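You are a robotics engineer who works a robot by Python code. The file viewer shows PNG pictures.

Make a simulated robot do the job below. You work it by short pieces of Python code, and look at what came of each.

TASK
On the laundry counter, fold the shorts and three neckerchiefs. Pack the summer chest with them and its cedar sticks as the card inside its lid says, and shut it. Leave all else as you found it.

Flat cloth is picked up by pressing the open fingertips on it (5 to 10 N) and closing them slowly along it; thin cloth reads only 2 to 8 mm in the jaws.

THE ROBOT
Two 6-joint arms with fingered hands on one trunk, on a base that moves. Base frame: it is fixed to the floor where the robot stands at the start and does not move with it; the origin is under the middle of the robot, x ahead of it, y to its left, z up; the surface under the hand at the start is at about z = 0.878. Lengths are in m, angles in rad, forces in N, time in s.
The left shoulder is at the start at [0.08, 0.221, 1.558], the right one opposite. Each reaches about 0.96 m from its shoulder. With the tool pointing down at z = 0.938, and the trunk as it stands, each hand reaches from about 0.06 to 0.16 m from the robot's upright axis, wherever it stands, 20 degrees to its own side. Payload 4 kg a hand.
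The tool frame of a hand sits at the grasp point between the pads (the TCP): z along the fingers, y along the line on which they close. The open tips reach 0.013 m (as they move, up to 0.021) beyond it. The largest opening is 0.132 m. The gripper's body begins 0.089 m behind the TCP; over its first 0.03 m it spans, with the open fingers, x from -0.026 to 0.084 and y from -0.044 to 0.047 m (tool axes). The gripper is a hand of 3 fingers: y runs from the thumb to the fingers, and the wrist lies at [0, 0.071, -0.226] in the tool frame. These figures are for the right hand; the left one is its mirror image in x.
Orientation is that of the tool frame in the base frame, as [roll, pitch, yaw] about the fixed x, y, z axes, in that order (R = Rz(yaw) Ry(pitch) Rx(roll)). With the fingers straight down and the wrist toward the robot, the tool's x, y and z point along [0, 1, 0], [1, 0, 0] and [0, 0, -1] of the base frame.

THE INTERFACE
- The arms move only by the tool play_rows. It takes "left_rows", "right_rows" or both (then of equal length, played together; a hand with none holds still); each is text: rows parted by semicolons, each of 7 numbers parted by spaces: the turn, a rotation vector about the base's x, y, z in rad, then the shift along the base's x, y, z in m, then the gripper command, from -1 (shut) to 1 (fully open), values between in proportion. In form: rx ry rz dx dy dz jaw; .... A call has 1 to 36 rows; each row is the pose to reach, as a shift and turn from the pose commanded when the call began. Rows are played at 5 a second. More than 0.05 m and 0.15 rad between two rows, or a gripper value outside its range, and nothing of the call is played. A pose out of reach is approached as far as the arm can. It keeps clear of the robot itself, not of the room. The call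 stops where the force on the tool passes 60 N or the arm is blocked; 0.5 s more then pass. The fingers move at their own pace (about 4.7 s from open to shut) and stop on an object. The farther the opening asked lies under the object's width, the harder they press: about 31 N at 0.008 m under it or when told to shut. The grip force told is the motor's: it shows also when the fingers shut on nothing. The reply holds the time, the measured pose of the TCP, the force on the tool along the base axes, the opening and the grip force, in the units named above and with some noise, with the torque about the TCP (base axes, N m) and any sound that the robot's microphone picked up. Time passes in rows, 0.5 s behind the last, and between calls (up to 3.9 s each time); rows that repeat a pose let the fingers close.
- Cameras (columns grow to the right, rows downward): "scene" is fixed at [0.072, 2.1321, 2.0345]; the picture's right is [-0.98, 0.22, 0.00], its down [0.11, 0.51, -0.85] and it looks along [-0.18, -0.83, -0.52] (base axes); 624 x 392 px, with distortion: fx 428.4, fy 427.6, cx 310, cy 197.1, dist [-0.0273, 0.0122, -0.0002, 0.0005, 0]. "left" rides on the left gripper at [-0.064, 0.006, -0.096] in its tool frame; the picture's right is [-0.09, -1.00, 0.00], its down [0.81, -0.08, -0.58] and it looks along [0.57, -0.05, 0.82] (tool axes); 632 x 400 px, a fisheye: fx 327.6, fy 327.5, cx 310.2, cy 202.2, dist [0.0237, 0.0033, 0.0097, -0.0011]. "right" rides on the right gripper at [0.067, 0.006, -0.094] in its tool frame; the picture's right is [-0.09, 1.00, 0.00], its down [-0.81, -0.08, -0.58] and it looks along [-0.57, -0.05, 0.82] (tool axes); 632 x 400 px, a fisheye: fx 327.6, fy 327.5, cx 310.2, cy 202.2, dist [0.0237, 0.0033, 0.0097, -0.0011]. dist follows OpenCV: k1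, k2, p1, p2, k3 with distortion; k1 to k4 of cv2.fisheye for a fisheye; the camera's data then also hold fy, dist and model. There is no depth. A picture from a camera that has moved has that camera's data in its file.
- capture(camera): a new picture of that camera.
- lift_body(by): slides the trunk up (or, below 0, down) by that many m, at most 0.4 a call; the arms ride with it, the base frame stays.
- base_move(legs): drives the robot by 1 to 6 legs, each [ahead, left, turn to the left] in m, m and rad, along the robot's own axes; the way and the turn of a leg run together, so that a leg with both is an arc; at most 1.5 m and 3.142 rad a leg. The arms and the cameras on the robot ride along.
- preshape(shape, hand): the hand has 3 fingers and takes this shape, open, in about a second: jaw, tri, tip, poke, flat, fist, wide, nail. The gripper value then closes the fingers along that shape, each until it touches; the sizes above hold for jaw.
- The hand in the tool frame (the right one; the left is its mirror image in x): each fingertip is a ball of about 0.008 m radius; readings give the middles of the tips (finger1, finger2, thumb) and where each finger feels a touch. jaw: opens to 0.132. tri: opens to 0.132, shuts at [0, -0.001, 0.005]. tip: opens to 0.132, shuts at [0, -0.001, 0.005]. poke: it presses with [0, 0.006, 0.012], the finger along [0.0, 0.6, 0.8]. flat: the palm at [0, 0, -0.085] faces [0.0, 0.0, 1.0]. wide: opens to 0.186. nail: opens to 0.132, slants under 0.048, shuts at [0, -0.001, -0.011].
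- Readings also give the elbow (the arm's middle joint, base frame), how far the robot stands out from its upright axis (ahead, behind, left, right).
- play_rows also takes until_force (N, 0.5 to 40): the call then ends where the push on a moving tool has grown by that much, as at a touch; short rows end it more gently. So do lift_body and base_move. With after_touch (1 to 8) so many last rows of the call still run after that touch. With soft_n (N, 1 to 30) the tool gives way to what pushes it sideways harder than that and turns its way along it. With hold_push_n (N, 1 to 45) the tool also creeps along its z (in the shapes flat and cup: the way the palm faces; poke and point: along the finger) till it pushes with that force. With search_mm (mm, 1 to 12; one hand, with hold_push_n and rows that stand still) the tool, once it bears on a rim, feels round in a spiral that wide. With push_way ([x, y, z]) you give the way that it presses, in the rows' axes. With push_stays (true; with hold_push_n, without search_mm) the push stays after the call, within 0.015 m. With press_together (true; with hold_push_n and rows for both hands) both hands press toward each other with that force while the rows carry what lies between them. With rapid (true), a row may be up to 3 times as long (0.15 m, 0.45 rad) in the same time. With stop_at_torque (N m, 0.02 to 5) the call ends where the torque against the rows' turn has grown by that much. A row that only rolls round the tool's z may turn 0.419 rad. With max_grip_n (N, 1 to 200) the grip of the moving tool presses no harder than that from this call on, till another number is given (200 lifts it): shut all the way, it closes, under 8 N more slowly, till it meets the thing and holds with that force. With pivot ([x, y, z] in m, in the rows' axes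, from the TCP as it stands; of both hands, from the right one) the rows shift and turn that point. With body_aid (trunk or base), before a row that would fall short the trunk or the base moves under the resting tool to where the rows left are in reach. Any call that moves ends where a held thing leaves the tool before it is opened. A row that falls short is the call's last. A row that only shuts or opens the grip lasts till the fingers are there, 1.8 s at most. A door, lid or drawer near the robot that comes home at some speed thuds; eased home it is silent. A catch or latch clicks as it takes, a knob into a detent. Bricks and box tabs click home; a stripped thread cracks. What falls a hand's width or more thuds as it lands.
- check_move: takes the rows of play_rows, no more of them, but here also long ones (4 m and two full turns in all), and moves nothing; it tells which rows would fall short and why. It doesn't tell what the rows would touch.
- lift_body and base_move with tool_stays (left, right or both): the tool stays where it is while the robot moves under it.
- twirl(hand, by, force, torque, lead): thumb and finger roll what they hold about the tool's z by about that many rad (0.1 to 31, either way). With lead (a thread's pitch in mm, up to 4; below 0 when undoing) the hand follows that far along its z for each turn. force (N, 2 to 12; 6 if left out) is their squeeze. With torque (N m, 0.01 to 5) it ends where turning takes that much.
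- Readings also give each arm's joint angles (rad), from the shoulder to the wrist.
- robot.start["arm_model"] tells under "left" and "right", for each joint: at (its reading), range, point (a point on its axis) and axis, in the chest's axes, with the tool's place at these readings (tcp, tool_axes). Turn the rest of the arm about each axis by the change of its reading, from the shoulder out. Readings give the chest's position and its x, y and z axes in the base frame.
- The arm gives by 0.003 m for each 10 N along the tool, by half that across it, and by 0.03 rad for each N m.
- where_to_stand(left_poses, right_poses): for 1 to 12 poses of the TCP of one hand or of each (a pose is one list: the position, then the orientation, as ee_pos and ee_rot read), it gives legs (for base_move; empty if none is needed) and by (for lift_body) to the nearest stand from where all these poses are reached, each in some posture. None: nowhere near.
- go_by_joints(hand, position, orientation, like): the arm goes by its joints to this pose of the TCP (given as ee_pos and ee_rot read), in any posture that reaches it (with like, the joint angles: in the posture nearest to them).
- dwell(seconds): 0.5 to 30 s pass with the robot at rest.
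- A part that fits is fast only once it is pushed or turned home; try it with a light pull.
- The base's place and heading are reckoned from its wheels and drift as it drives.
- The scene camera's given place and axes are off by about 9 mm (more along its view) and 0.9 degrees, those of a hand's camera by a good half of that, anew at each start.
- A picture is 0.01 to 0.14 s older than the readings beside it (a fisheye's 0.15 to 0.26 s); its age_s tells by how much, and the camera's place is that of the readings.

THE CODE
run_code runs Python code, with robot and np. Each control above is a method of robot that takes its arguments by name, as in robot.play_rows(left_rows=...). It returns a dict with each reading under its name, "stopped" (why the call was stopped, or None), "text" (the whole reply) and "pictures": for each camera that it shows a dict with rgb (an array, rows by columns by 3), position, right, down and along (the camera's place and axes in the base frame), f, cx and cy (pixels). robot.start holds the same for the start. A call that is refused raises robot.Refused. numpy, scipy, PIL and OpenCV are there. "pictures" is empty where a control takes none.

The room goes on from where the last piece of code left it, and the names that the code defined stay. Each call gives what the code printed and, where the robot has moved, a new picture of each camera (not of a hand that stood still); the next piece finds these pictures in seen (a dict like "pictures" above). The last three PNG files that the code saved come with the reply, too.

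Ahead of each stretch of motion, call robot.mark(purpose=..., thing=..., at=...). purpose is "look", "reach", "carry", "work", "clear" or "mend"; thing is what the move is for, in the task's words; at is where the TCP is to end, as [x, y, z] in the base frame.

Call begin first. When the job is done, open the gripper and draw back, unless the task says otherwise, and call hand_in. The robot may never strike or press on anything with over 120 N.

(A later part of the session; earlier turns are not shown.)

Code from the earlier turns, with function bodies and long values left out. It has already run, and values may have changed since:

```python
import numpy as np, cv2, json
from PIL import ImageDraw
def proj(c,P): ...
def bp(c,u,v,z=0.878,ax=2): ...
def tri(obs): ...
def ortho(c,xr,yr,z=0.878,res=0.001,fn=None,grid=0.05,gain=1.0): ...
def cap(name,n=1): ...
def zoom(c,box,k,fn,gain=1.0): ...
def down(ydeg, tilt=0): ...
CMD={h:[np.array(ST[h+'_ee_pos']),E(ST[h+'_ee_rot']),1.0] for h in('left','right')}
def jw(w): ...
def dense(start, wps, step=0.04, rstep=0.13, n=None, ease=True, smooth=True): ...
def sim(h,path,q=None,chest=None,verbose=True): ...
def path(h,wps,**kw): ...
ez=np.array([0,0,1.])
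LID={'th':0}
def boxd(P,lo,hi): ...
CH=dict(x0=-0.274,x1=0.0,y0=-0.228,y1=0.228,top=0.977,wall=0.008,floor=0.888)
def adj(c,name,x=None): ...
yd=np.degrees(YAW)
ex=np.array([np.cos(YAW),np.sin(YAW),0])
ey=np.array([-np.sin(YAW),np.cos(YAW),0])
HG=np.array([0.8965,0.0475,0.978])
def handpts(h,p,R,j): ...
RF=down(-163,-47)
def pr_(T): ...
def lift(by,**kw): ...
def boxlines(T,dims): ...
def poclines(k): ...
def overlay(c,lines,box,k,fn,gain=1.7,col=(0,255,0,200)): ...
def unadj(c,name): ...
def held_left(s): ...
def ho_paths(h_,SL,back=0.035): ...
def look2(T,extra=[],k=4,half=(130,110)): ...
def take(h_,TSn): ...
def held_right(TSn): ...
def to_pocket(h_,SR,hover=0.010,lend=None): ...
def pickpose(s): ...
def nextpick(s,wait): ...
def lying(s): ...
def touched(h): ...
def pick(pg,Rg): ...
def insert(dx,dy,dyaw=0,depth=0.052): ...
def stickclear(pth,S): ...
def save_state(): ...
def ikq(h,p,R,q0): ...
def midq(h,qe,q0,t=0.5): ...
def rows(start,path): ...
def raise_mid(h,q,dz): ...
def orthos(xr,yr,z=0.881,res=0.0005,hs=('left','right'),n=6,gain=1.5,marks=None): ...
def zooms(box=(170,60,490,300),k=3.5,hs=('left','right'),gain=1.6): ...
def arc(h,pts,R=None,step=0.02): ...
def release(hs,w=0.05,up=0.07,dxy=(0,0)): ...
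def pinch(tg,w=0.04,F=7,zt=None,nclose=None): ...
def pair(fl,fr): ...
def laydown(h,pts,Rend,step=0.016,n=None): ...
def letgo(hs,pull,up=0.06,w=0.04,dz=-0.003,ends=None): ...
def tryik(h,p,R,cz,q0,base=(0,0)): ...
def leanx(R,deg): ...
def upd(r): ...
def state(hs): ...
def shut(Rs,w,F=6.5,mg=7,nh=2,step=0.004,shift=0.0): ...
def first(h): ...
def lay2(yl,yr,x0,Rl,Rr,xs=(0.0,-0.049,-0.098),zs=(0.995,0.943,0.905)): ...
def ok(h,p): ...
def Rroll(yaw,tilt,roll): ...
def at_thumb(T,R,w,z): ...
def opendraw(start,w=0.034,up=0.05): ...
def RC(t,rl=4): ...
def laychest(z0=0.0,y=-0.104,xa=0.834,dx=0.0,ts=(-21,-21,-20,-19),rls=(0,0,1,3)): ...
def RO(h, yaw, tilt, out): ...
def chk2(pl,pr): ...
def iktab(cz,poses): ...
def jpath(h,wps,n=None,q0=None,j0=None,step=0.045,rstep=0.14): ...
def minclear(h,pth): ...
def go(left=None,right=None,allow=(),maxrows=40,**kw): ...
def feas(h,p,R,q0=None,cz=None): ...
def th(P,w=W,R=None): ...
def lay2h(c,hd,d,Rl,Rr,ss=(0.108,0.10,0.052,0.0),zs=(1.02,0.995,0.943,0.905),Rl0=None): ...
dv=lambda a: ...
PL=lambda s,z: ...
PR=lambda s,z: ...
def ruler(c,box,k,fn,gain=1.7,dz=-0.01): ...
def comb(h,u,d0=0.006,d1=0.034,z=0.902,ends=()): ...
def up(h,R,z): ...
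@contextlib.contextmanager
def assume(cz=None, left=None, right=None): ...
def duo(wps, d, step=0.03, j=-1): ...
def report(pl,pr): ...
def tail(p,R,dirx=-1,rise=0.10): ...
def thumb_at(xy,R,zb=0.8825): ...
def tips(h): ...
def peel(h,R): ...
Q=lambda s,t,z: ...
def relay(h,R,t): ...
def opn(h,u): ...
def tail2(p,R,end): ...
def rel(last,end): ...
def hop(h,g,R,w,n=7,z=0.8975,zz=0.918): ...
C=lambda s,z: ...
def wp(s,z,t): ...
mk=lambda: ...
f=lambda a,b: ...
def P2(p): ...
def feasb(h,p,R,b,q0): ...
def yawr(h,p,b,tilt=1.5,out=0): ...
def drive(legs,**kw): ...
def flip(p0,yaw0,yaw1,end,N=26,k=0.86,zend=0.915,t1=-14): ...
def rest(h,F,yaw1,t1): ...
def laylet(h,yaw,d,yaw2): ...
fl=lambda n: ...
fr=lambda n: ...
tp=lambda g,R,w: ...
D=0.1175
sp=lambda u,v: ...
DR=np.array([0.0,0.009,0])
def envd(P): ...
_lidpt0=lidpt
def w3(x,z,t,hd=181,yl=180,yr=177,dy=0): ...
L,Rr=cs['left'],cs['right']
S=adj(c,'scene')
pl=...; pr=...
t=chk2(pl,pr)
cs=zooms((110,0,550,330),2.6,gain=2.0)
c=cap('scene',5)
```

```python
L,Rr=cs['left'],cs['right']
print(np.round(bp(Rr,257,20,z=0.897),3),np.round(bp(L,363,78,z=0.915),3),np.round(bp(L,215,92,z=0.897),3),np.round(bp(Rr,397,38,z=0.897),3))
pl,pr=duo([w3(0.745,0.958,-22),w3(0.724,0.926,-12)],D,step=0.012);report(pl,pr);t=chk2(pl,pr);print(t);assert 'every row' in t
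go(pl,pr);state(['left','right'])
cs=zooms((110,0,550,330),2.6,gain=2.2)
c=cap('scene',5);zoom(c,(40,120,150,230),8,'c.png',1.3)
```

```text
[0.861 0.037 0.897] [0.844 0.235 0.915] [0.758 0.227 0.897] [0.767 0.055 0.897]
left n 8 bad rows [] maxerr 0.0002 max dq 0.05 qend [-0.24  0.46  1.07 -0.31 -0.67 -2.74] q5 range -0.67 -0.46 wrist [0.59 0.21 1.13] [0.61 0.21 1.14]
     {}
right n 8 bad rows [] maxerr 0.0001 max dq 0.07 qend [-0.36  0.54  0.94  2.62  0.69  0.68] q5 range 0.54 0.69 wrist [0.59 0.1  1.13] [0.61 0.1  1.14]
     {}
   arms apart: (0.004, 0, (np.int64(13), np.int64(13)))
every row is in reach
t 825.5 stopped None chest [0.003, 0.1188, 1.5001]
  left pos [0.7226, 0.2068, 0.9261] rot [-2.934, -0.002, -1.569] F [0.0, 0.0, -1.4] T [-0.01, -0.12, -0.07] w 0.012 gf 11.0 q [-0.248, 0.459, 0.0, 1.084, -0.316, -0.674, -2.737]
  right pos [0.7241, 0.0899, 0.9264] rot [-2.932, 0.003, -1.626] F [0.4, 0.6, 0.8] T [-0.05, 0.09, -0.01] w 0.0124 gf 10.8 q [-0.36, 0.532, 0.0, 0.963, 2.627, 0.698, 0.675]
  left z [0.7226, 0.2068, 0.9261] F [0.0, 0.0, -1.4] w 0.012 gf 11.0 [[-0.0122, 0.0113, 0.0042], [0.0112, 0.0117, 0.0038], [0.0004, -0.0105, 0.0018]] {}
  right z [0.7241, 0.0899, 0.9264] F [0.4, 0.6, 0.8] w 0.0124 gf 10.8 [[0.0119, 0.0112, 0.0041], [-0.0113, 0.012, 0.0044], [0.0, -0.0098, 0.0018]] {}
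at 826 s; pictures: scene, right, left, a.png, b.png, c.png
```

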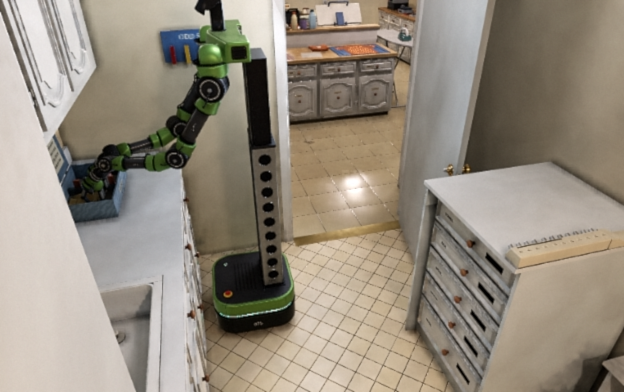

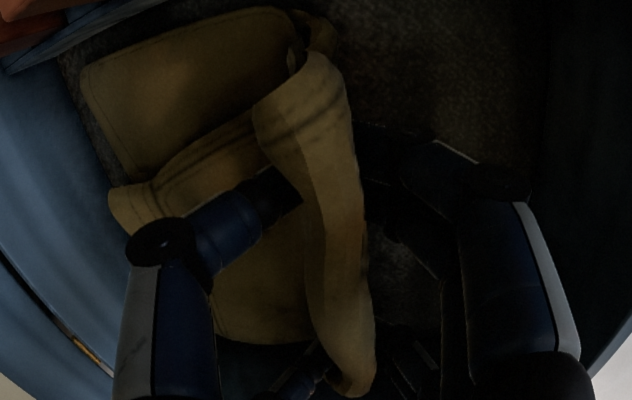

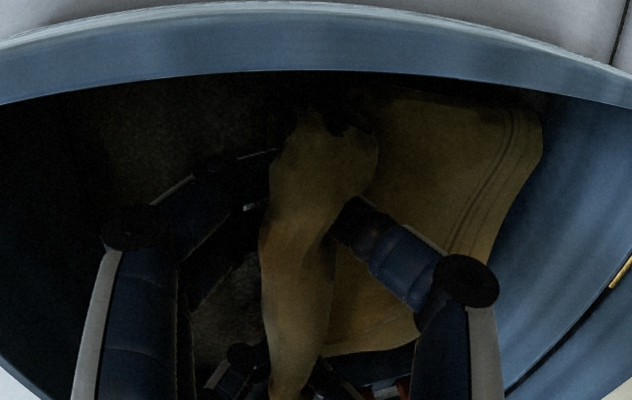

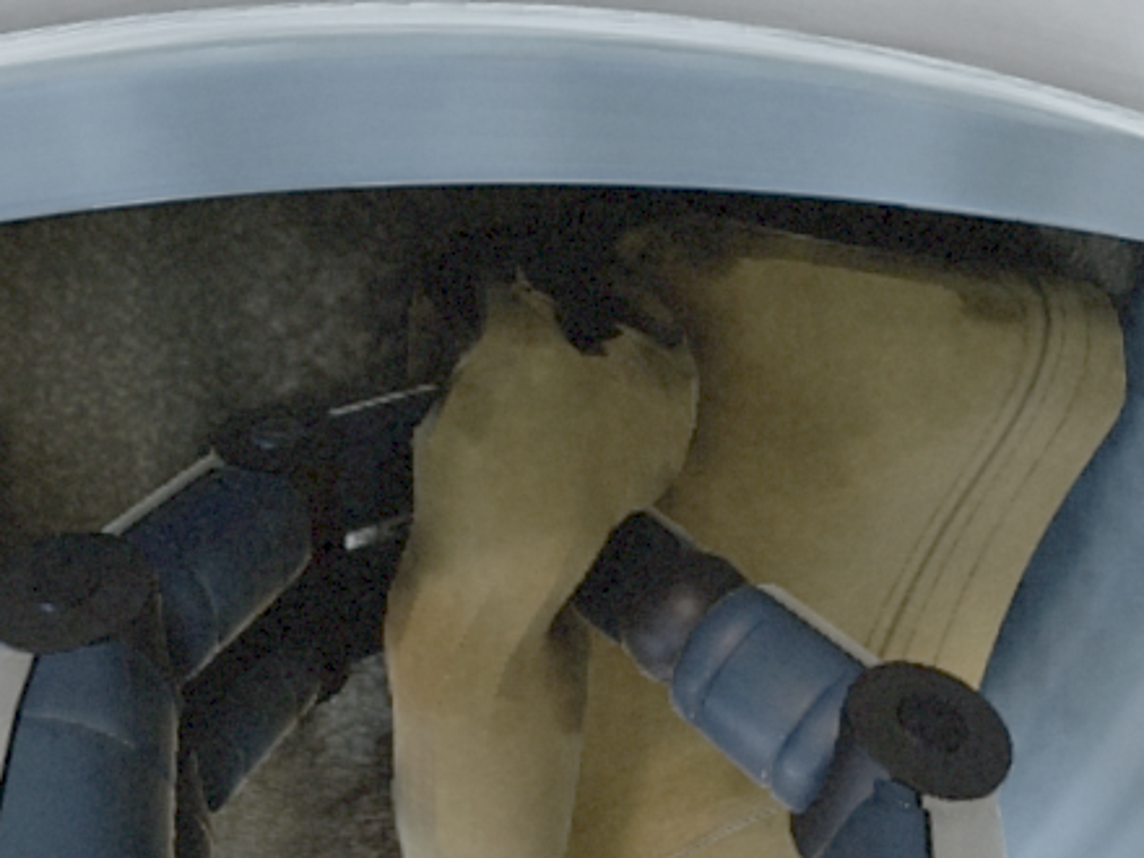

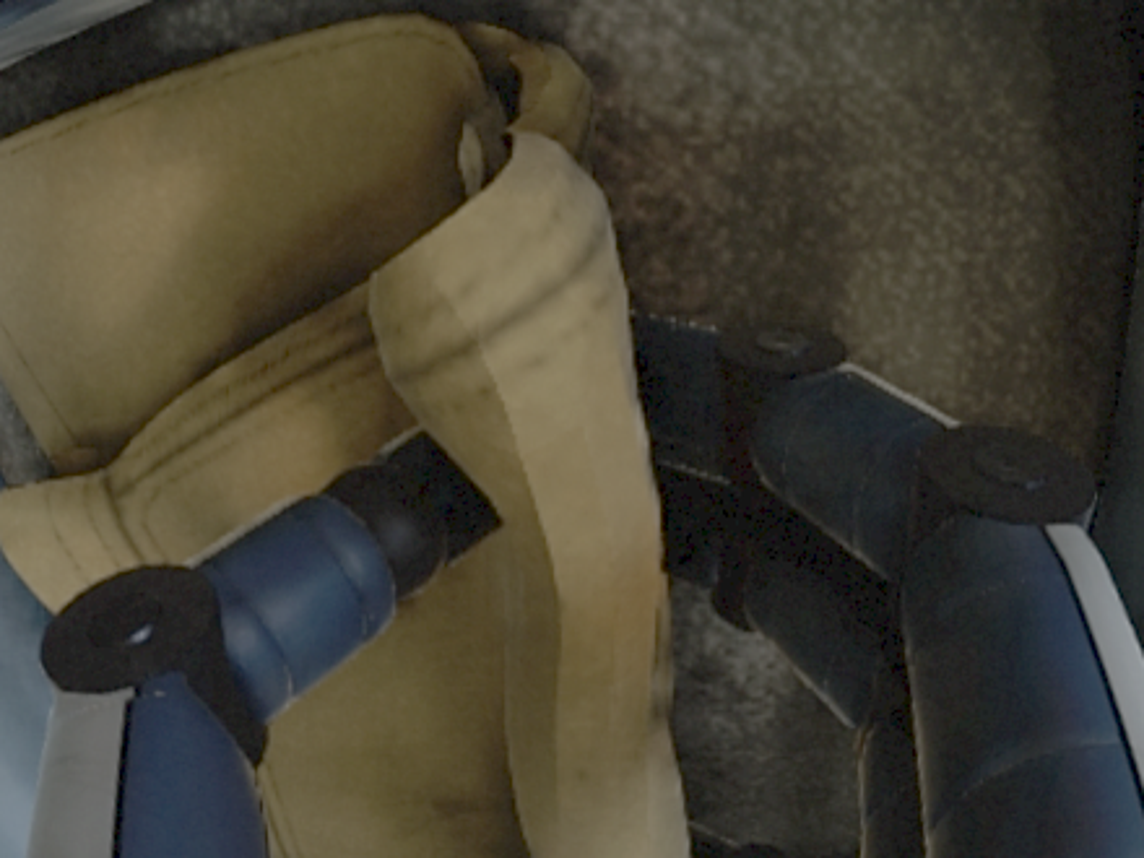

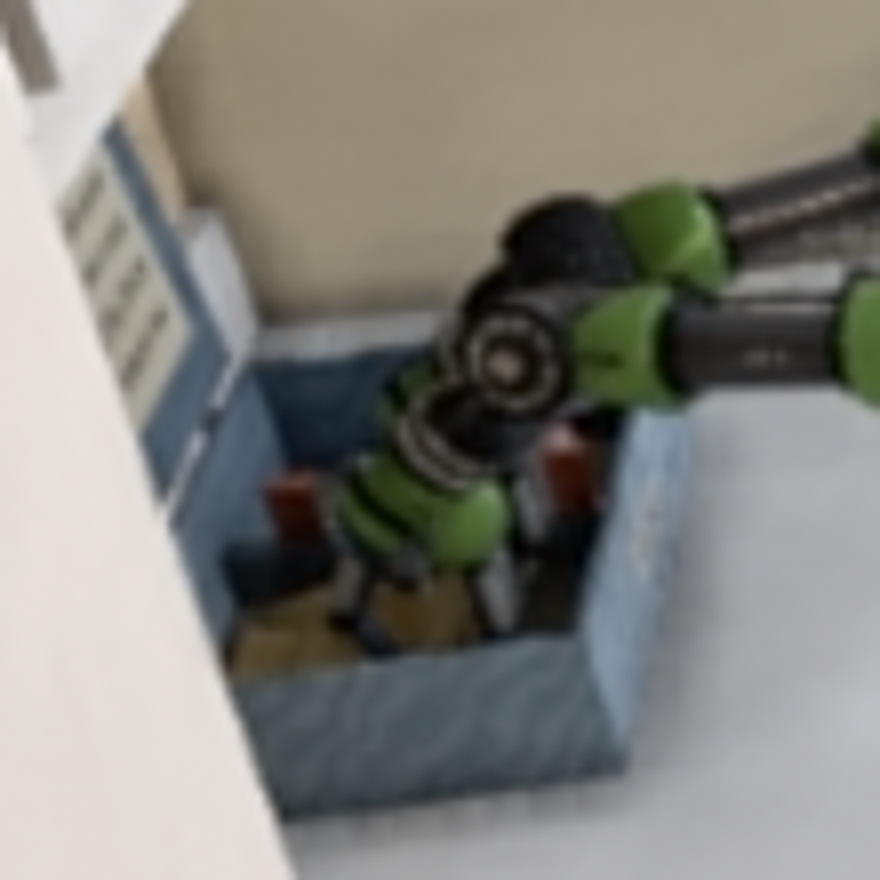

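```python
def rel(h,yaw0,yaw1):
    y=CMD[h][0][1];dx=CMD[h][0][0]-0.7235
    S=[(0.719,0.922,-11,0),(0.715,0.919,-10,0),(0.713,0.919,-9,0.021),(0.709,0.919,-7,0.03),(0.703,0.921,-4,0.037),(0.697,0.927,-1,0.04),(0.691,0.938,1,0.041),(0.686,0.952,2,0.044),(0.686,0.97,2,0.048)]
    a=[(np.array([x+dx,y,z]),down(yaw0+(yaw1-yaw0)*i/8,t),jw(w)) for i,(x,z,t,w) in enumerate(S)]
    return a+dense(a[-1],[(np.array([0.69+dx,y,1.01]),down(yaw1,-1),jw(0.05)),(np.array([0.71+dx,y,1.07]),down(yaw1,-8),jw(0.05))],step=0.03)
pl,pr=rel('left',180,181),rel('right',177,173)
report(pl,pr);t=chk2(pl,pr);print(t);assert 'every row' in t
robot.mark(purpose='clear',thing='shorts',at=[0.71,0.207,1.07])
go(pl,pr)
cs=zooms((110,0,550,330),2.6,gain=1.8)
c=cap('scene',5);zoom(c,(40,120,150,230),8,'c.png',1.3)
```

```text
left n 14 bad rows [] maxerr 0.0001 max dq 0.08 qend [-0.25  0.5   1.46 -0.21 -1.15 -2.87] q5 range -1.15 -0.68 wrist [0.61 0.21 1.13] [0.62 0.21 1.28]
     {'counter': 0.025, 'chest': 0.008}
right n 14 bad rows [] maxerr 0.0001 max dq 0.08 qend [-0.37  0.57  1.35  2.75  1.17  0.5 ] q5 range 0.7 1.17 wrist [0.61 0.1  1.13] [0.63 0.1  1.28]
     {'counter': 0.025, 'chest': 0.005}
   arms apart: (-0.001, 13, (np.int64(13), np.int64(13)))
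every row is in reach
t 828.9 stopped None chest [0.0031, 0.1188, 1.5001]
  left pos [0.7092, 0.2072, 1.0702] rot [-3.005, 0.0, -1.553] F [-0.2, -0.7, -2.9] T [0.12, -0.24, -0.03] w 0.0488 gf 0.1 q [-0.251, 0.499, 0.0, 1.466, -0.215, -1.157, -2.873]
  right pos [0.7106, 0.0897, 1.0698] rot [-3.004, 0.003, -1.694] F [0.0, 0.9, 0.1] T [-0.15, 0.01, -0.05] w 0.049 gf 0.1 q [-0.368, 0.559, 0.0, 1.363, 2.754, 1.175, 0.503]
at 829 s; pictures: scene, right, left, a.png, b.png, c.png
```

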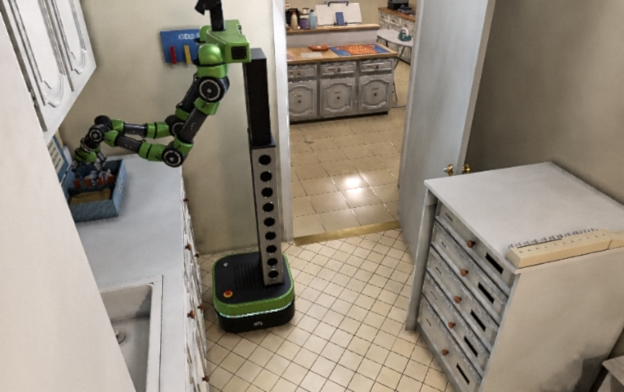

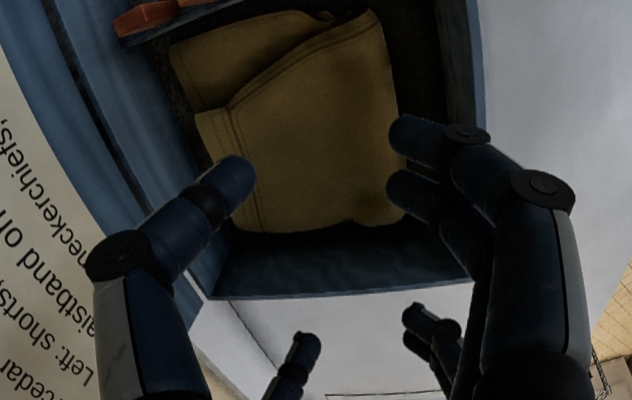

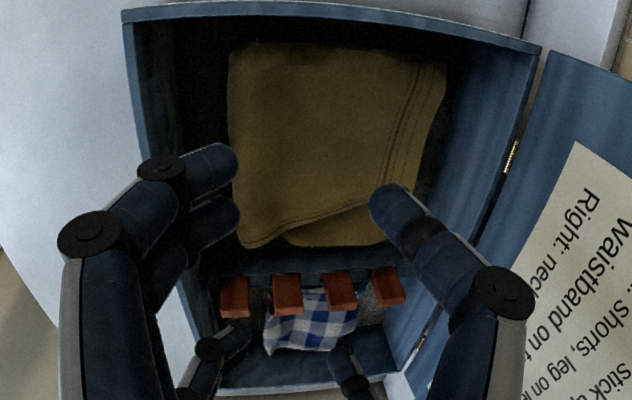

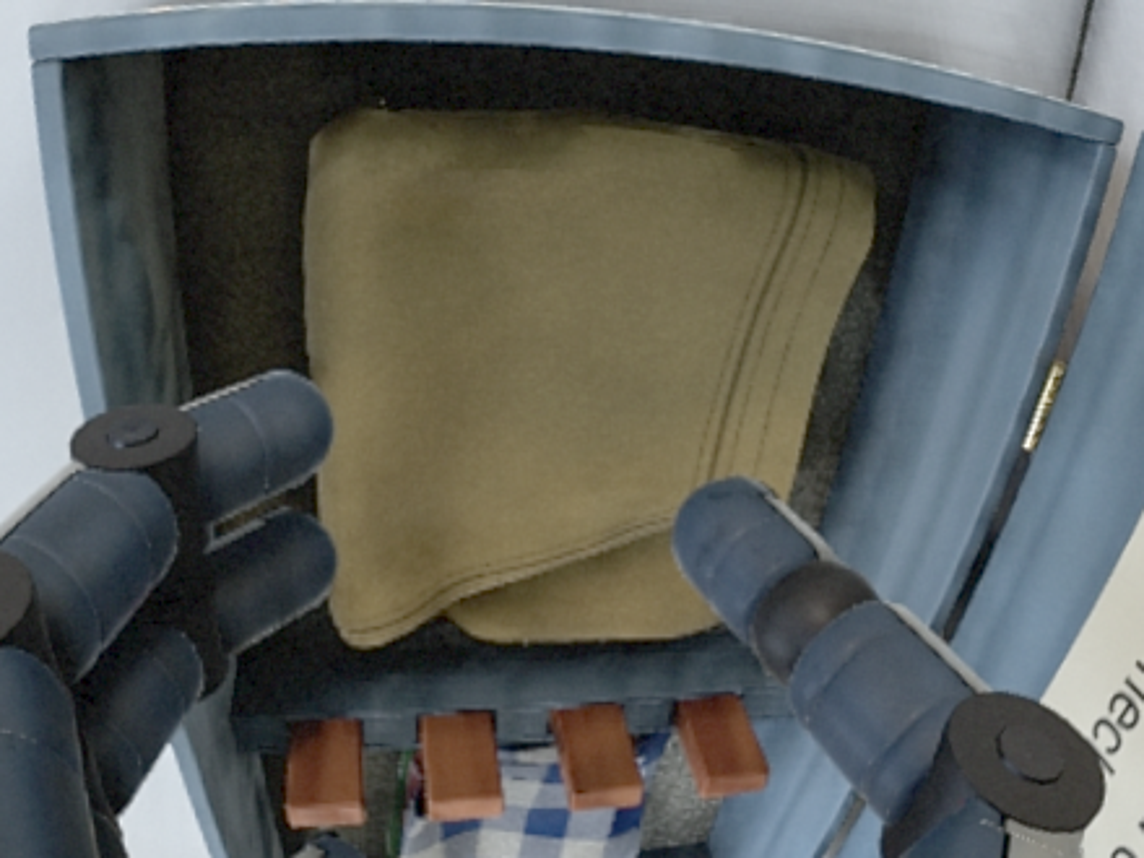

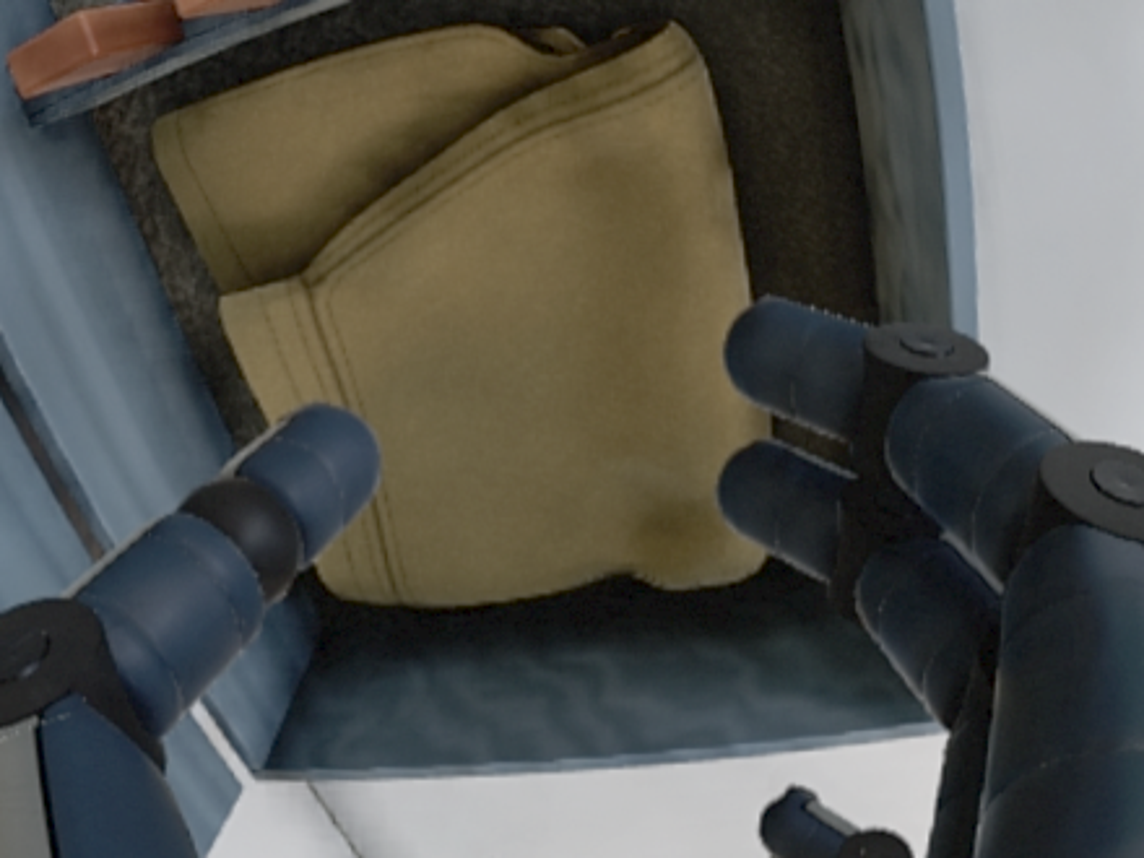

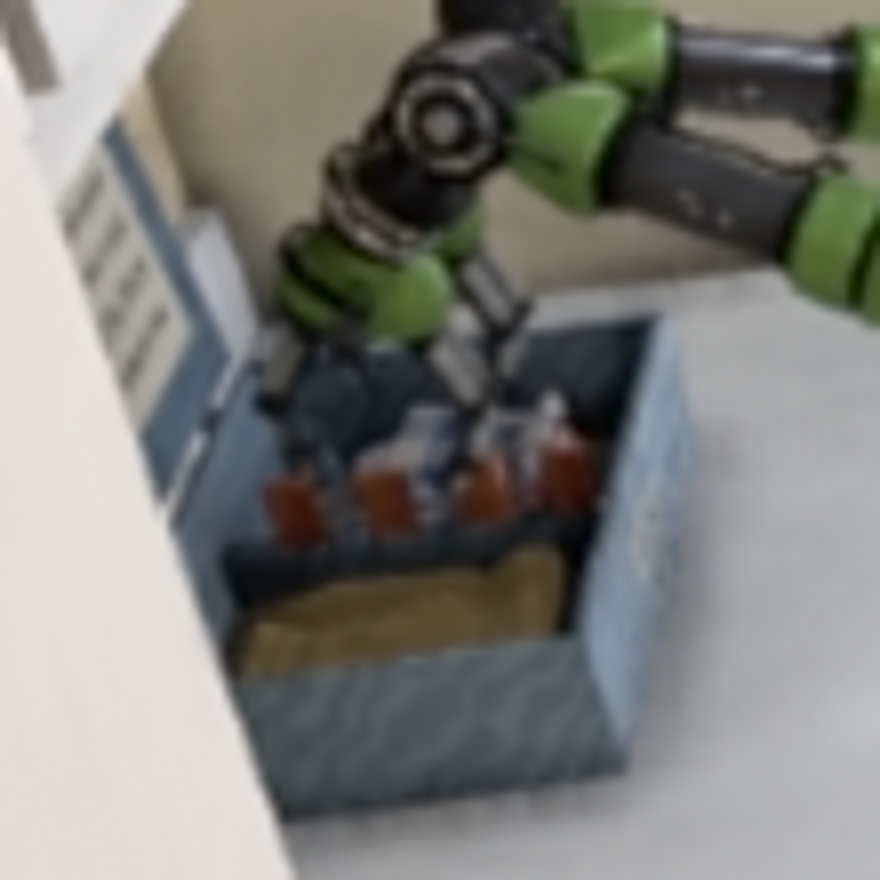

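```python
L,Rr=cs['left'],cs['right']
f=lambda a,b:tri([(L,110+a[0]/2.6,a[1]/2.6),(Rr,110+b[0]/2.6,b[1]/2.6)])
for a,b in [((365,648),(672,22)),((312,150),(762,562)),((875,205),(320,582)),((803,165),(400,600)),((350,625),(700,62)),((470,635),(500,30))]:
    p,e=f(a,b);print(np.round(p,3),np.round(e,4))
print(np.round(bp(Rr,110+153/2.6,122/2.6,z=0.90),3),np.round(bp(Rr,110+220/2.6,297/2.6,z=0.925),3))
ortho(L,(0.58,0.95),(-0.22,0.32),z=0.92,res=0.0005,gain=1.8).save('a.png');ortho(Rr,(0.58,0.95),(-0.22,0.32),z=0.92,res=0.0005,gain=1.8).save('b.png')
print(np.round(RF,3),yd,LID,CH)
```

```text
[0.686 0.043 0.921] [0.0017 0.0017]
[0.672 0.231 0.922] [0.0034 0.0034]
[0.856 0.231 0.911] [0.003 0.003]
[0.821 0.24  0.915] [0.0018 0.0018]
[0.681 0.055 0.921] [0.0017 0.0017]
[0.733 0.037 0.907] [0.0015 0.0015]
[0.862 0.034 0.9  ] [0.844 0.097 0.925]
[[ 0.292 -0.652  0.699]
 [-0.956 -0.199  0.214]
 [ 0.    -0.731 -0.682]] 2.4637185190625397 {'th': 97} {'x0': -0.275, 'x1': 0.0, 'y0': -0.228, 'y1': 0.228, 'top': 0.978, 'wall': 0.007, 'floor': 0.888}
at 829 s; pictures: a.png, b.png
```

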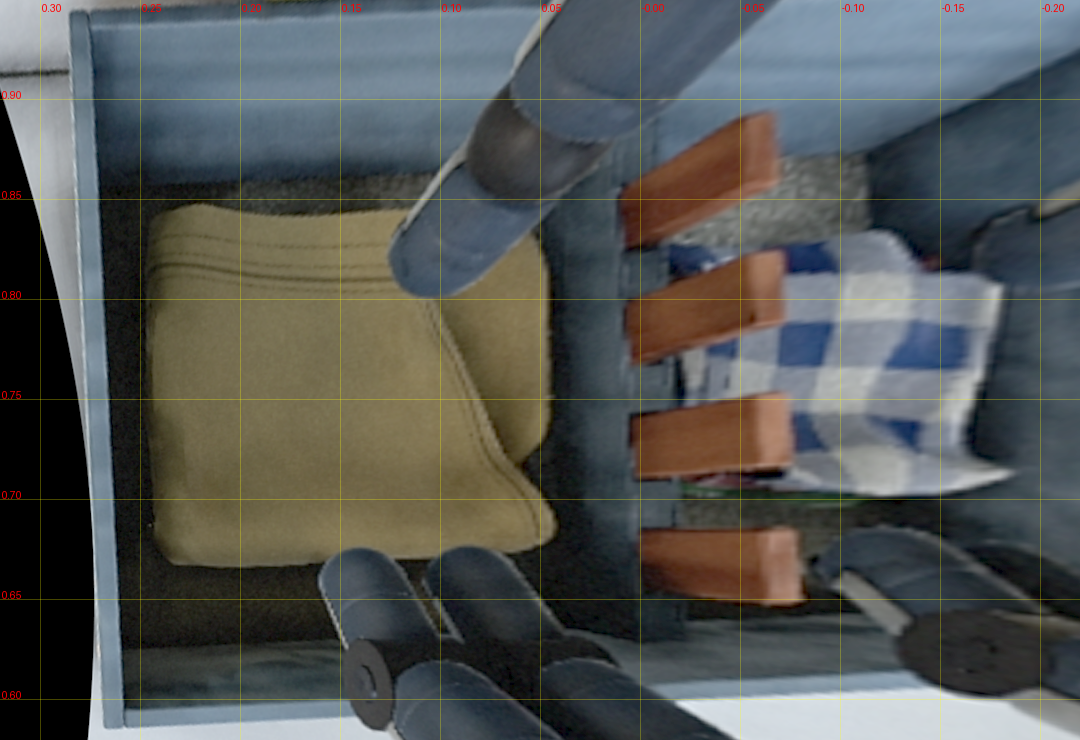

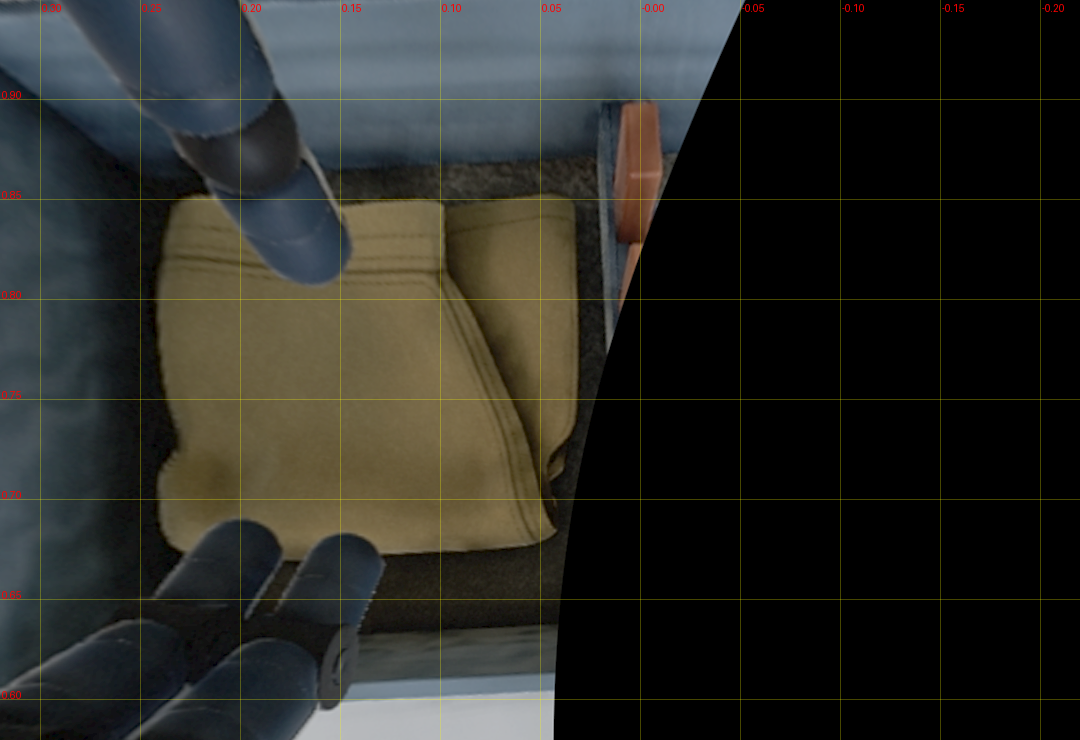

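```python
def lidpt(th,r,hh,s=0): return _lidpt0(th,r,hh,s)+DR
def fork2(th,w=0.05,Fa=0.066,gap=0.0,tilt=-47,yaw=182.5,s=-0.155):
    R=down(yaw,tilt);t=np.radians(th);n=np.sin(t)*ex+np.cos(t)*ez
    F=lidpt(th,0.274-Fa,-0.008-0.012*abs(R[:,0]@n)-gap,s)
    return F-(w/2+0.008)*R[:,1]-0.005*R[:,2],R,jw(w)
def lidclear(h,x,th):
    # dense model of the three fingers against the lid board
    P,r=handpts(h,*x);Q=[];rr=[];nm=[]
    for k,name in enumerate(('f1','f2','th')):
        ch=[k,3+k,6+k,9 if k<2 else 10]
        for a,b in zip(ch[:-1],ch[1:]):
            for t in np.linspace(0,1,6)[:-1]: Q.append(P[a]*(1-t)+P[b]*t);rr.append(r[a]);nm.append(name+str(ch.index(a)))
    Q=np.array(Q)-DR-HG;t=np.radians(th)
    Lc=np.stack([Q@(-np.cos(t)*ex+np.sin(t)*ez),Q@ey,Q@(np.sin(t)*ex+np.cos(t)*ez)],1)
    d=boxd(Lc,[0,-0.228,0],[0.274,0.228,0.009])-np.array(rr);o={}
    for n_,v in zip(nm,d): o[n_]=round(min(o.get(n_,9),v),3)
    return {k:v for k,v in o.items() if v<0.03 and k[:2]!='f2'}
for th in(97,90,75,60,45,35,27):
    x=fork2(th);print(th,np.round(x[0],3),lidclear('right',x,th))
for yaw in (182.5,175,190):
  for tilt in (-43,-47,-52):
    a=path('right',[(np.array([0.76,-0.03,1.20]),down(178,-30),jw(0.06)),(fork2(97,0.06,0.0,0.008,tilt,yaw)[0]+[-0.06,0,0],down(yaw,tilt),jw(0.06)),fork2(97,0.06,0.0,0.008,tilt,yaw),fork2(97,0.06,0.07,0.008,tilt,yaw)],step=0.03)
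    a+=[fork2(t,tilt=tilt,yaw=yaw) for t in np.arange(97,26,-3.5)]
    print(yaw,tilt);Q,es=sim('right',a);print('   q4',Q[:,4].min().round(2),Q[:,4].max().round(2),{k:round(v,3) for k,v in minclear('right',a).items() if v<0.03})
```

```text
97 [ 0.939 -0.097  1.213] {'f10': np.float64(0.0), 'f11': np.float64(0.02), 'th0': np.float64(0.007), 'th1': np.float64(0.006), 'th2': np.float64(0.022)}
90 [ 0.914 -0.098  1.214] {'f10': np.float64(0.0), 'f11': np.float64(0.019), 'th0': np.float64(0.015), 'th1': np.float64(0.011), 'th2': np.float64(0.021)}
75 [ 0.86  -0.1    1.204] {'f10': np.float64(0.0), 'f11': np.float64(0.017), 'th1': np.float64(0.025), 'th2': np.float64(0.023)}
60 [ 0.811 -0.102  1.182] {'f10': np.float64(0.0), 'f11': np.float64(0.014), 'f12': np.float64(0.026)}
45 [ 0.769 -0.104  1.147] {'f10': np.float64(0.0), 'f11': np.float64(0.01), 'f12': np.float64(0.009)}
35 [ 0.747 -0.105  1.118] {'f10': np.float64(0.0), 'f11': np.float64(0.007), 'f12': np.float64(0.0)}
27 [ 0.733 -0.106  1.093] {'f10': np.float64(0.0), 'f11': np.float64(0.004), 'f12': np.float64(-0.009)}
182.5 -43
right n 38 bad rows [4, 5, 6, 7, 8, 9, 10, 11, 12, 13, 14, 15, 16, 17, 18, 19, 20, 21, 22, 23, 24, 25, 26, 27, 28, 29, 30, 31, 32, 33, 34, 35, 36, 37] maxerr 0.1446 max dq 0.18 qend [ 0.02  0.2   1.73  2.86  0.48 -0.13] q5 range 0.39 1.17 wrist [ 0.52 -0.11  1.22] [0.73 0.09 1.41]
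   q4 2.76 2.86 {'back': -0.019, 'cab': -0.04, 'lid': -0.009}
182.5 -47
right n 38 bad rows [4, 5, 6, 7, 8, 9, 10, 11, 12, 13, 14, 15, 16, 17, 18, 19, 20, 21, 22, 23, 24, 25, 26, 27, 28, 29, 30, 31, 32, 33, 34, 35, 36, 37] maxerr 0.1520 max dq 0.18 qend [ 0.02  0.16  1.74  2.86  0.39 -0.16] q5 range 0.32 1.17 wrist [ 0.52 -0.11  1.21] [0.72 0.09 1.4 ]
   q4 2.76 2.86 {'back': -0.016, 'cab': -0.027, 'lid': -0.012}
182.5 -52
right n 38 bad rows [5, 6, 7, 8, 9, 10, 11, 12, 13, 14, 15, 16, 17, 18, 19, 20, 21, 22, 23, 24, 25, 26, 27, 28, 29, 30, 31, 32, 33, 34, 35, 36, 37] maxerr 0.1681 max dq 0.17 qend [ 0.02  0.13  1.74  2.86  0.26 -0.22] q5 range 0.23 1.17 wrist [ 0.5  -0.11  1.19] [0.71 0.09 1.39]
   q4 2.76 2.86 {'back': -0.011, 'cab': -0.01, 'lid': -0.008}
175 -43
right n 38 bad rows [5, 6, 7, 8, 9, 10, 11, 12, 13, 14, 19, 20, 21, 22, 23, 24, 25, 26, 27, 28, 29, 30, 31, 32, 33, 34, 35, 36, 37] maxerr 0.0447 max dq 0.18 qend [-0.03  0.2   1.68  2.86  0.45  0.25] q5 range 0.37 1.17 wrist [ 0.53 -0.09  1.21] [0.74 0.09 1.4 ]
   q4 2.76 2.86 {'back': -0.018, 'cab': -0.041, 'lid': -0.011}
175 -47
right n 38 bad rows [5, 6, 7, 8, 9, 10, 11, 12, 23, 24, 25, 26, 27, 28, 29, 30, 31, 32] maxerr 0.0407 max dq 0.18 qend [-0.03  0.17  1.68  2.8   0.35  0.33] q5 range 0.3 1.17 wrist [ 0.52 -0.09  1.19] [0.73 0.09 1.39]
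   q4 2.73 2.86 {'back': -0.014, 'cab': -0.028, 'lid': -0.011}
175 -52
right n 38 bad rows [5, 6, 7, 8, 9, 10, 11] maxerr 0.0349 max dq 0.17 qend [-0.03  0.13  1.68  2.61  0.24  0.51] q5 range 0.22 1.17 wrist [ 0.51 -0.09  1.18] [0.72 0.09 1.38]
   q4 2.55 2.86 {'back': -0.009, 'cab': -0.01, 'lid': -0.006}
190 -43
right n 38 bad rows [4, 5, 6, 7, 8, 9, 10, 11, 12, 13, 14, 15, 16, 17, 18, 19, 20, 21, 22, 23, 24, 25, 26, 27, 28, 29, 30, 31, 32, 33, 34, 35, 36, 37] maxerr 0.2473 max dq 0.17 qend [ 0.06  0.19  1.82  2.86  0.6  -0.37] q5 range 0.52 1.17 wrist [ 0.51 -0.13  1.25] [0.72 0.09 1.43]
   q4 2.76 2.86 {'back': -0.017, 'cab': -0.041, 'lid': -0.011}
190 -47
right n 38 bad rows [4, 5, 6, 7, 8, 9, 10, 11, 12, 13, 14, 15, 16, 17, 18, 19, 20, 21, 22, 23, 24, 25, 26, 27, 28, 29, 30, 31, 32, 33, 34, 35, 36, 37] maxerr 0.2645 max dq 0.17 qend [ 0.06  0.15  1.84  2.86  0.52 -0.43] q5 range 0.47 1.17 wrist [ 0.5  -0.13  1.24] [0.71 0.09 1.42]
   q4 2.76 2.86 {'back': -0.014, 'cab': -0.028, 'lid': -0.011}
190 -52
right n 38 bad rows [5, 6, 7, 8, 9, 10, 11, 12, 13, 14, 15, 16, 17, 18, 19, 20, 21, 22, 23, 24, 25, 26, 27, 28, 29, 30, 31, 32, 33, 34, 35, 36, 37] maxerr 0.2917 max dq 0.16 qend [ 0.05  0.12  1.86  2.86  0.43 -0.52] q5 range 0.39 1.17 wrist [ 0.49 -0.13  1.23] [0.7  0.09 1.41]
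   q4 2.76 2.86 {'back': -0.009, 'cab': -0.01, 'lid': -0.006}
at 829 s; pictures: none, as the robot has not moved
```

```python
def tl(th,t0): return t0+min(0,(th-55))*0.0
for yaw in (182.5,190,197):
  for tilt in (-47,-52):
    K=dict(tilt=tilt,yaw=yaw,s=0.165)
    top=fork2(97,0.06,0.042,0.006,**K)
    a=path('left',[(top[0]+[-0.12,0,-0.02],down(yaw,tilt+8),jw(0.06)),(top[0]+[-0.04,0,0],down(yaw,tilt),jw(0.06)),top,fork2(97,0.06,0.078,0.006,**K)],step=0.03)
    a+=[fork2(t,0.056,0.072,**K) for t in np.arange(97,29,-3.5)]
    print(yaw,tilt);Q,es=sim('left',a);print('   q4',Q[:,4].min().round(2),Q[:,4].max().round(2),'q6',Q[:,6].min().round(2),Q[:,6].max().round(2),{k:round(v,3) for k,v in minclear('left',a).items() if v<0.03 and k!='lid'})
    print('   ',lidclear('left',top,97),lidclear('left',fork2(97,0.06,0.078,0.006,**K),97),lidclear('left',a[-1],30.5))
for yaw in (170,175,180): print(yaw,[feas('right',lidpt(t,0.252,0.042),down(yaw,tt)) for t,tt in((30,-10),(0,-10),(30,-20),(0,-25))])
```

```text
182.5 -47
left n 33 bad rows [] maxerr 0.0002 max dq 0.19 qend [-0.3   0.23  1.64 -0.8  -0.48 -2.39] q5 range -1.15 -0.36 wrist [0.52 0.21 1.21] [0.71 0.22 1.36]
   q4 -0.8 -0.22 q6 -2.88 -2.39 {'back': -0.01, 'cab': 0.015}
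    {'f10': np.float64(0.006), 'f11': np.float64(0.025), 'th0': np.float64(0.021)} {'f10': np.float64(0.006), 'f11': np.float64(0.025), 'th0': np.float64(0.006), 'th1': np.float64(0.001), 'th2': np.float64(0.015)} {'f10': np.float64(-0.0), 'f11': np.float64(0.004), 'f12': np.float64(-0.007)}
182.5 -52
left n 33 bad rows [] maxerr 0.0002 max dq 0.18 qend [-0.31  0.19  1.64 -1.03 -0.41 -2.16] q5 range -1.14 -0.3 wrist [0.51 0.2  1.19] [0.7  0.21 1.35]
   q4 -1.03 -0.23 q6 -2.88 -2.16 {'back': -0.005}
    {'f10': np.float64(0.006), 'f11': np.float64(0.025), 'th0': np.float64(0.02)} {'f10': np.float64(0.006), 'f11': np.float64(0.025), 'th0': np.float64(-0.001), 'th1': np.float64(-0.002), 'th2': np.float64(0.018)} {'f10': np.float64(-0.0), 'f11': np.float64(0.006), 'f12': np.float64(-0.005)}
190 -47
left n 33 bad rows [] maxerr 0.0002 max dq 0.20 qend [-0.35  0.25  1.6  -1.04 -0.62 -2.17] q5 range -1.15 -0.47 wrist [0.52 0.18 1.2 ] [0.72 0.21 1.36]
   q4 -1.05 -0.24 q6 -2.87 -2.12 {'back': -0.008, 'cab': 0.014}
    {'f10': np.float64(0.006), 'f11': np.float64(0.025), 'th0': np.float64(0.02)} {'f10': np.float64(0.006), 'f11': np.float64(0.025), 'th0': np.float64(0.004), 'th1': np.float64(-0.0), 'th2': np.float64(0.016)} {'f10': np.float64(-0.0), 'f11': np.float64(0.004), 'f12': np.float64(-0.007)}
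190 -52
left n 33 bad rows [] maxerr 0.0002 max dq 0.19 qend [-0.36  0.22  1.6  -1.24 -0.57 -1.98] q5 range -1.15 -0.44 wrist [0.51 0.18 1.19] [0.7  0.21 1.35]
   q4 -1.26 -0.24 q6 -2.86 -1.93 {'back': -0.003}
    {'f10': np.float64(0.006), 'f11': np.float64(0.025), 'th0': np.float64(0.019)} {'f10': np.float64(0.006), 'f11': np.float64(0.025), 'th0': np.float64(-0.003), 'th1': np.float64(-0.004), 'th2': np.float64(0.019)} {'f10': np.float64(-0.0), 'f11': np.float64(0.006), 'f12': np.float64(-0.006)}
197 -47
left n 33 bad rows [] maxerr 0.0002 max dq 0.21 qend [-0.39  0.29  1.55 -1.19 -0.75 -2.03] q5 range -1.16 -0.6 wrist [0.53 0.16 1.2 ] [0.72 0.21 1.36]
   q4 -1.24 -0.25 q6 -2.86 -1.93 {'back': -0.005, 'cab': 0.014}
    {'f10': np.float64(0.006), 'f11': np.float64(0.024), 'th0': np.float64(0.018), 'th1': np.float64(0.029)} {'f10': np.float64(0.006), 'f11': np.float64(0.024), 'th0': np.float64(0.002), 'th1': np.float64(-0.002), 'th2': np.float64(0.016)} {'f10': np.float64(-0.0), 'f11': np.float64(0.004), 'f12': np.float64(-0.009)}
197 -52
left n 33 bad rows [] maxerr 0.0002 max dq 0.20 qend [-0.4   0.26  1.54 -1.36 -0.72 -1.88] q5 range -1.15 -0.58 wrist [0.52 0.15 1.19] [0.71 0.21 1.35]
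   q4 -1.41 -0.25 q6 -2.85 -1.78 {'back': -0.001}
    {'f10': np.float64(0.006), 'f11': np.float64(0.024), 'th0': np.float64(0.018)} {'f10': np.float64(0.006), 'f11': np.float64(0.024), 'th0': np.float64(-0.005), 'th1': np.float64(-0.005), 'th2': np.float64(0.019)} {'f10': np.float64(-0.0), 'f11': np.float64(0.006), 'f12': np.float64(-0.008)}
170 [[-0.32, 0.55, 1.58, 2.76, 1.34, 0.42], [-0.35, 0.31, 1.59, 2.71, 1.14, 0.55], [-0.35, 0.45, 1.68, 2.66, 1.19, 0.48], [-0.41, 0.18, 1.67, 2.46, 0.91, 0.73]]
175 [[-0.3, 0.54, 1.6, 2.84, 1.32, 0.34], [-0.33, 0.3, 1.61, 2.79, 1.11, 0.44], [-0.33, 0.44, 1.7, 2.75, 1.16, 0.38], [-0.38, 0.16, 1.7, 2.57, 0.85, 0.61]]
180 [None, None, [-0.31, 0.43, 1.72, 2.85, 1.14, 0.28], [-0.35, 0.15, 1.71, 2.69, 0.8, 0.48]]
at 829 s; pictures: none, as the robot has not moved
```

```python
K=dict(tilt=-48,yaw=182.5,s=0.165)
top=fork2(97,0.062,0.044,0.006,**K);print(np.round(top[0],3))
pre=(top[0]+[-0.045,0,-0.002],top[1],top[2])
fl=lambda n:path('left',[(np.array([0.80,0.218,1.185]),down(182,-36),jw(0.06)),pre],n=n,step=0.03)
fr=lambda n:path('right',[(np.array([0.635,0.048,1.205]),down(176,-20),jw(0.036))],n=n,step=0.03)
pl,pr=pair(fl,fr);report(pl,pr);t=chk2(pl,pr);print(t);assert 'every row' in t
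Lold=cs['left']
robot.mark(purpose='reach',thing='summer chest lid',at=top[0].round(3).tolist())
go(pl,pr)
cs={h:adj(cap(h,5),h) for h in('left','right')}
im=zoom(cs['left'],(0,0,632,400),2,'a.png',1.3);d=ImageDraw.Draw(im)
for s in np.linspace(-0.228,0.228,13):
    for hh,col in((0,'red'),(0.009,'yellow')):
        u=proj(cs['left'],lidpt(97,0.274,hh,s)[None])[0]*2+1;d.ellipse([u[0]-3,u[1]-3,u[0]+3,u[1]+3],outline=col)
im.save('a.png')
im=zoom(cs['right'],(0,0,632,400),2,'b.png',1.3);d=ImageDraw.Draw(im)
for s in np.linspace(-0.228,0.228,13):
    for r_ in (0.274,0.137):
        u=proj(cs['right'],lidpt(97,r_,0,s)[None])[0]*2+1;d.ellipse([u[0]-3,u[1]-3,u[0]+3,u[1]+3],outline='red')
im.save('b.png')
```

```text
[0.926 0.223 1.24 ]
left n 10 bad rows [] maxerr 0.0000 max dq 0.09 qend [-0.21  0.7   1.28 -0.55 -0.51 -2.64] q5 range -1.13 -0.51 wrist [0.6  0.21 1.29] [0.67 0.21 1.34]
     {'cab': 0.023, 'lid': 0.011}
right n 10 bad rows [] maxerr 0.0001 max dq 0.09 qend [-0.37  0.4   1.99  2.76  1.4   0.3 ] q5 range 1.19 1.4 wrist [0.49 0.06 1.29] [0.6  0.1  1.39]
     {}
   arms apart: (0.002, 0, (np.int64(13), np.int64(13)))
every row is in reach
t 831.3 stopped None chest [0.0031, 0.1187, 1.5001]
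  left pos [0.8812, 0.2212, 1.2384] rot [-2.304, 0.001, -1.526] F [-1.4, -0.7, -3.5] T [0.07, -0.68, 0.02] w 0.061 gf 0.0 q [-0.216, 0.695, 0.0, 1.288, -0.552, -0.511, -2.641]
  right pos [0.6347, 0.0464, 1.2045] rot [-2.793, 0.003, -1.643] F [0.3, 0.7, 0.2] T [-0.1, 0.05, -0.06] w 0.037 gf 0.1 q [-0.368, 0.391, 0.0, 2.005, 2.759, 1.403, 0.3]
at 831 s; pictures: scene, right, left, a.png, b.png
```

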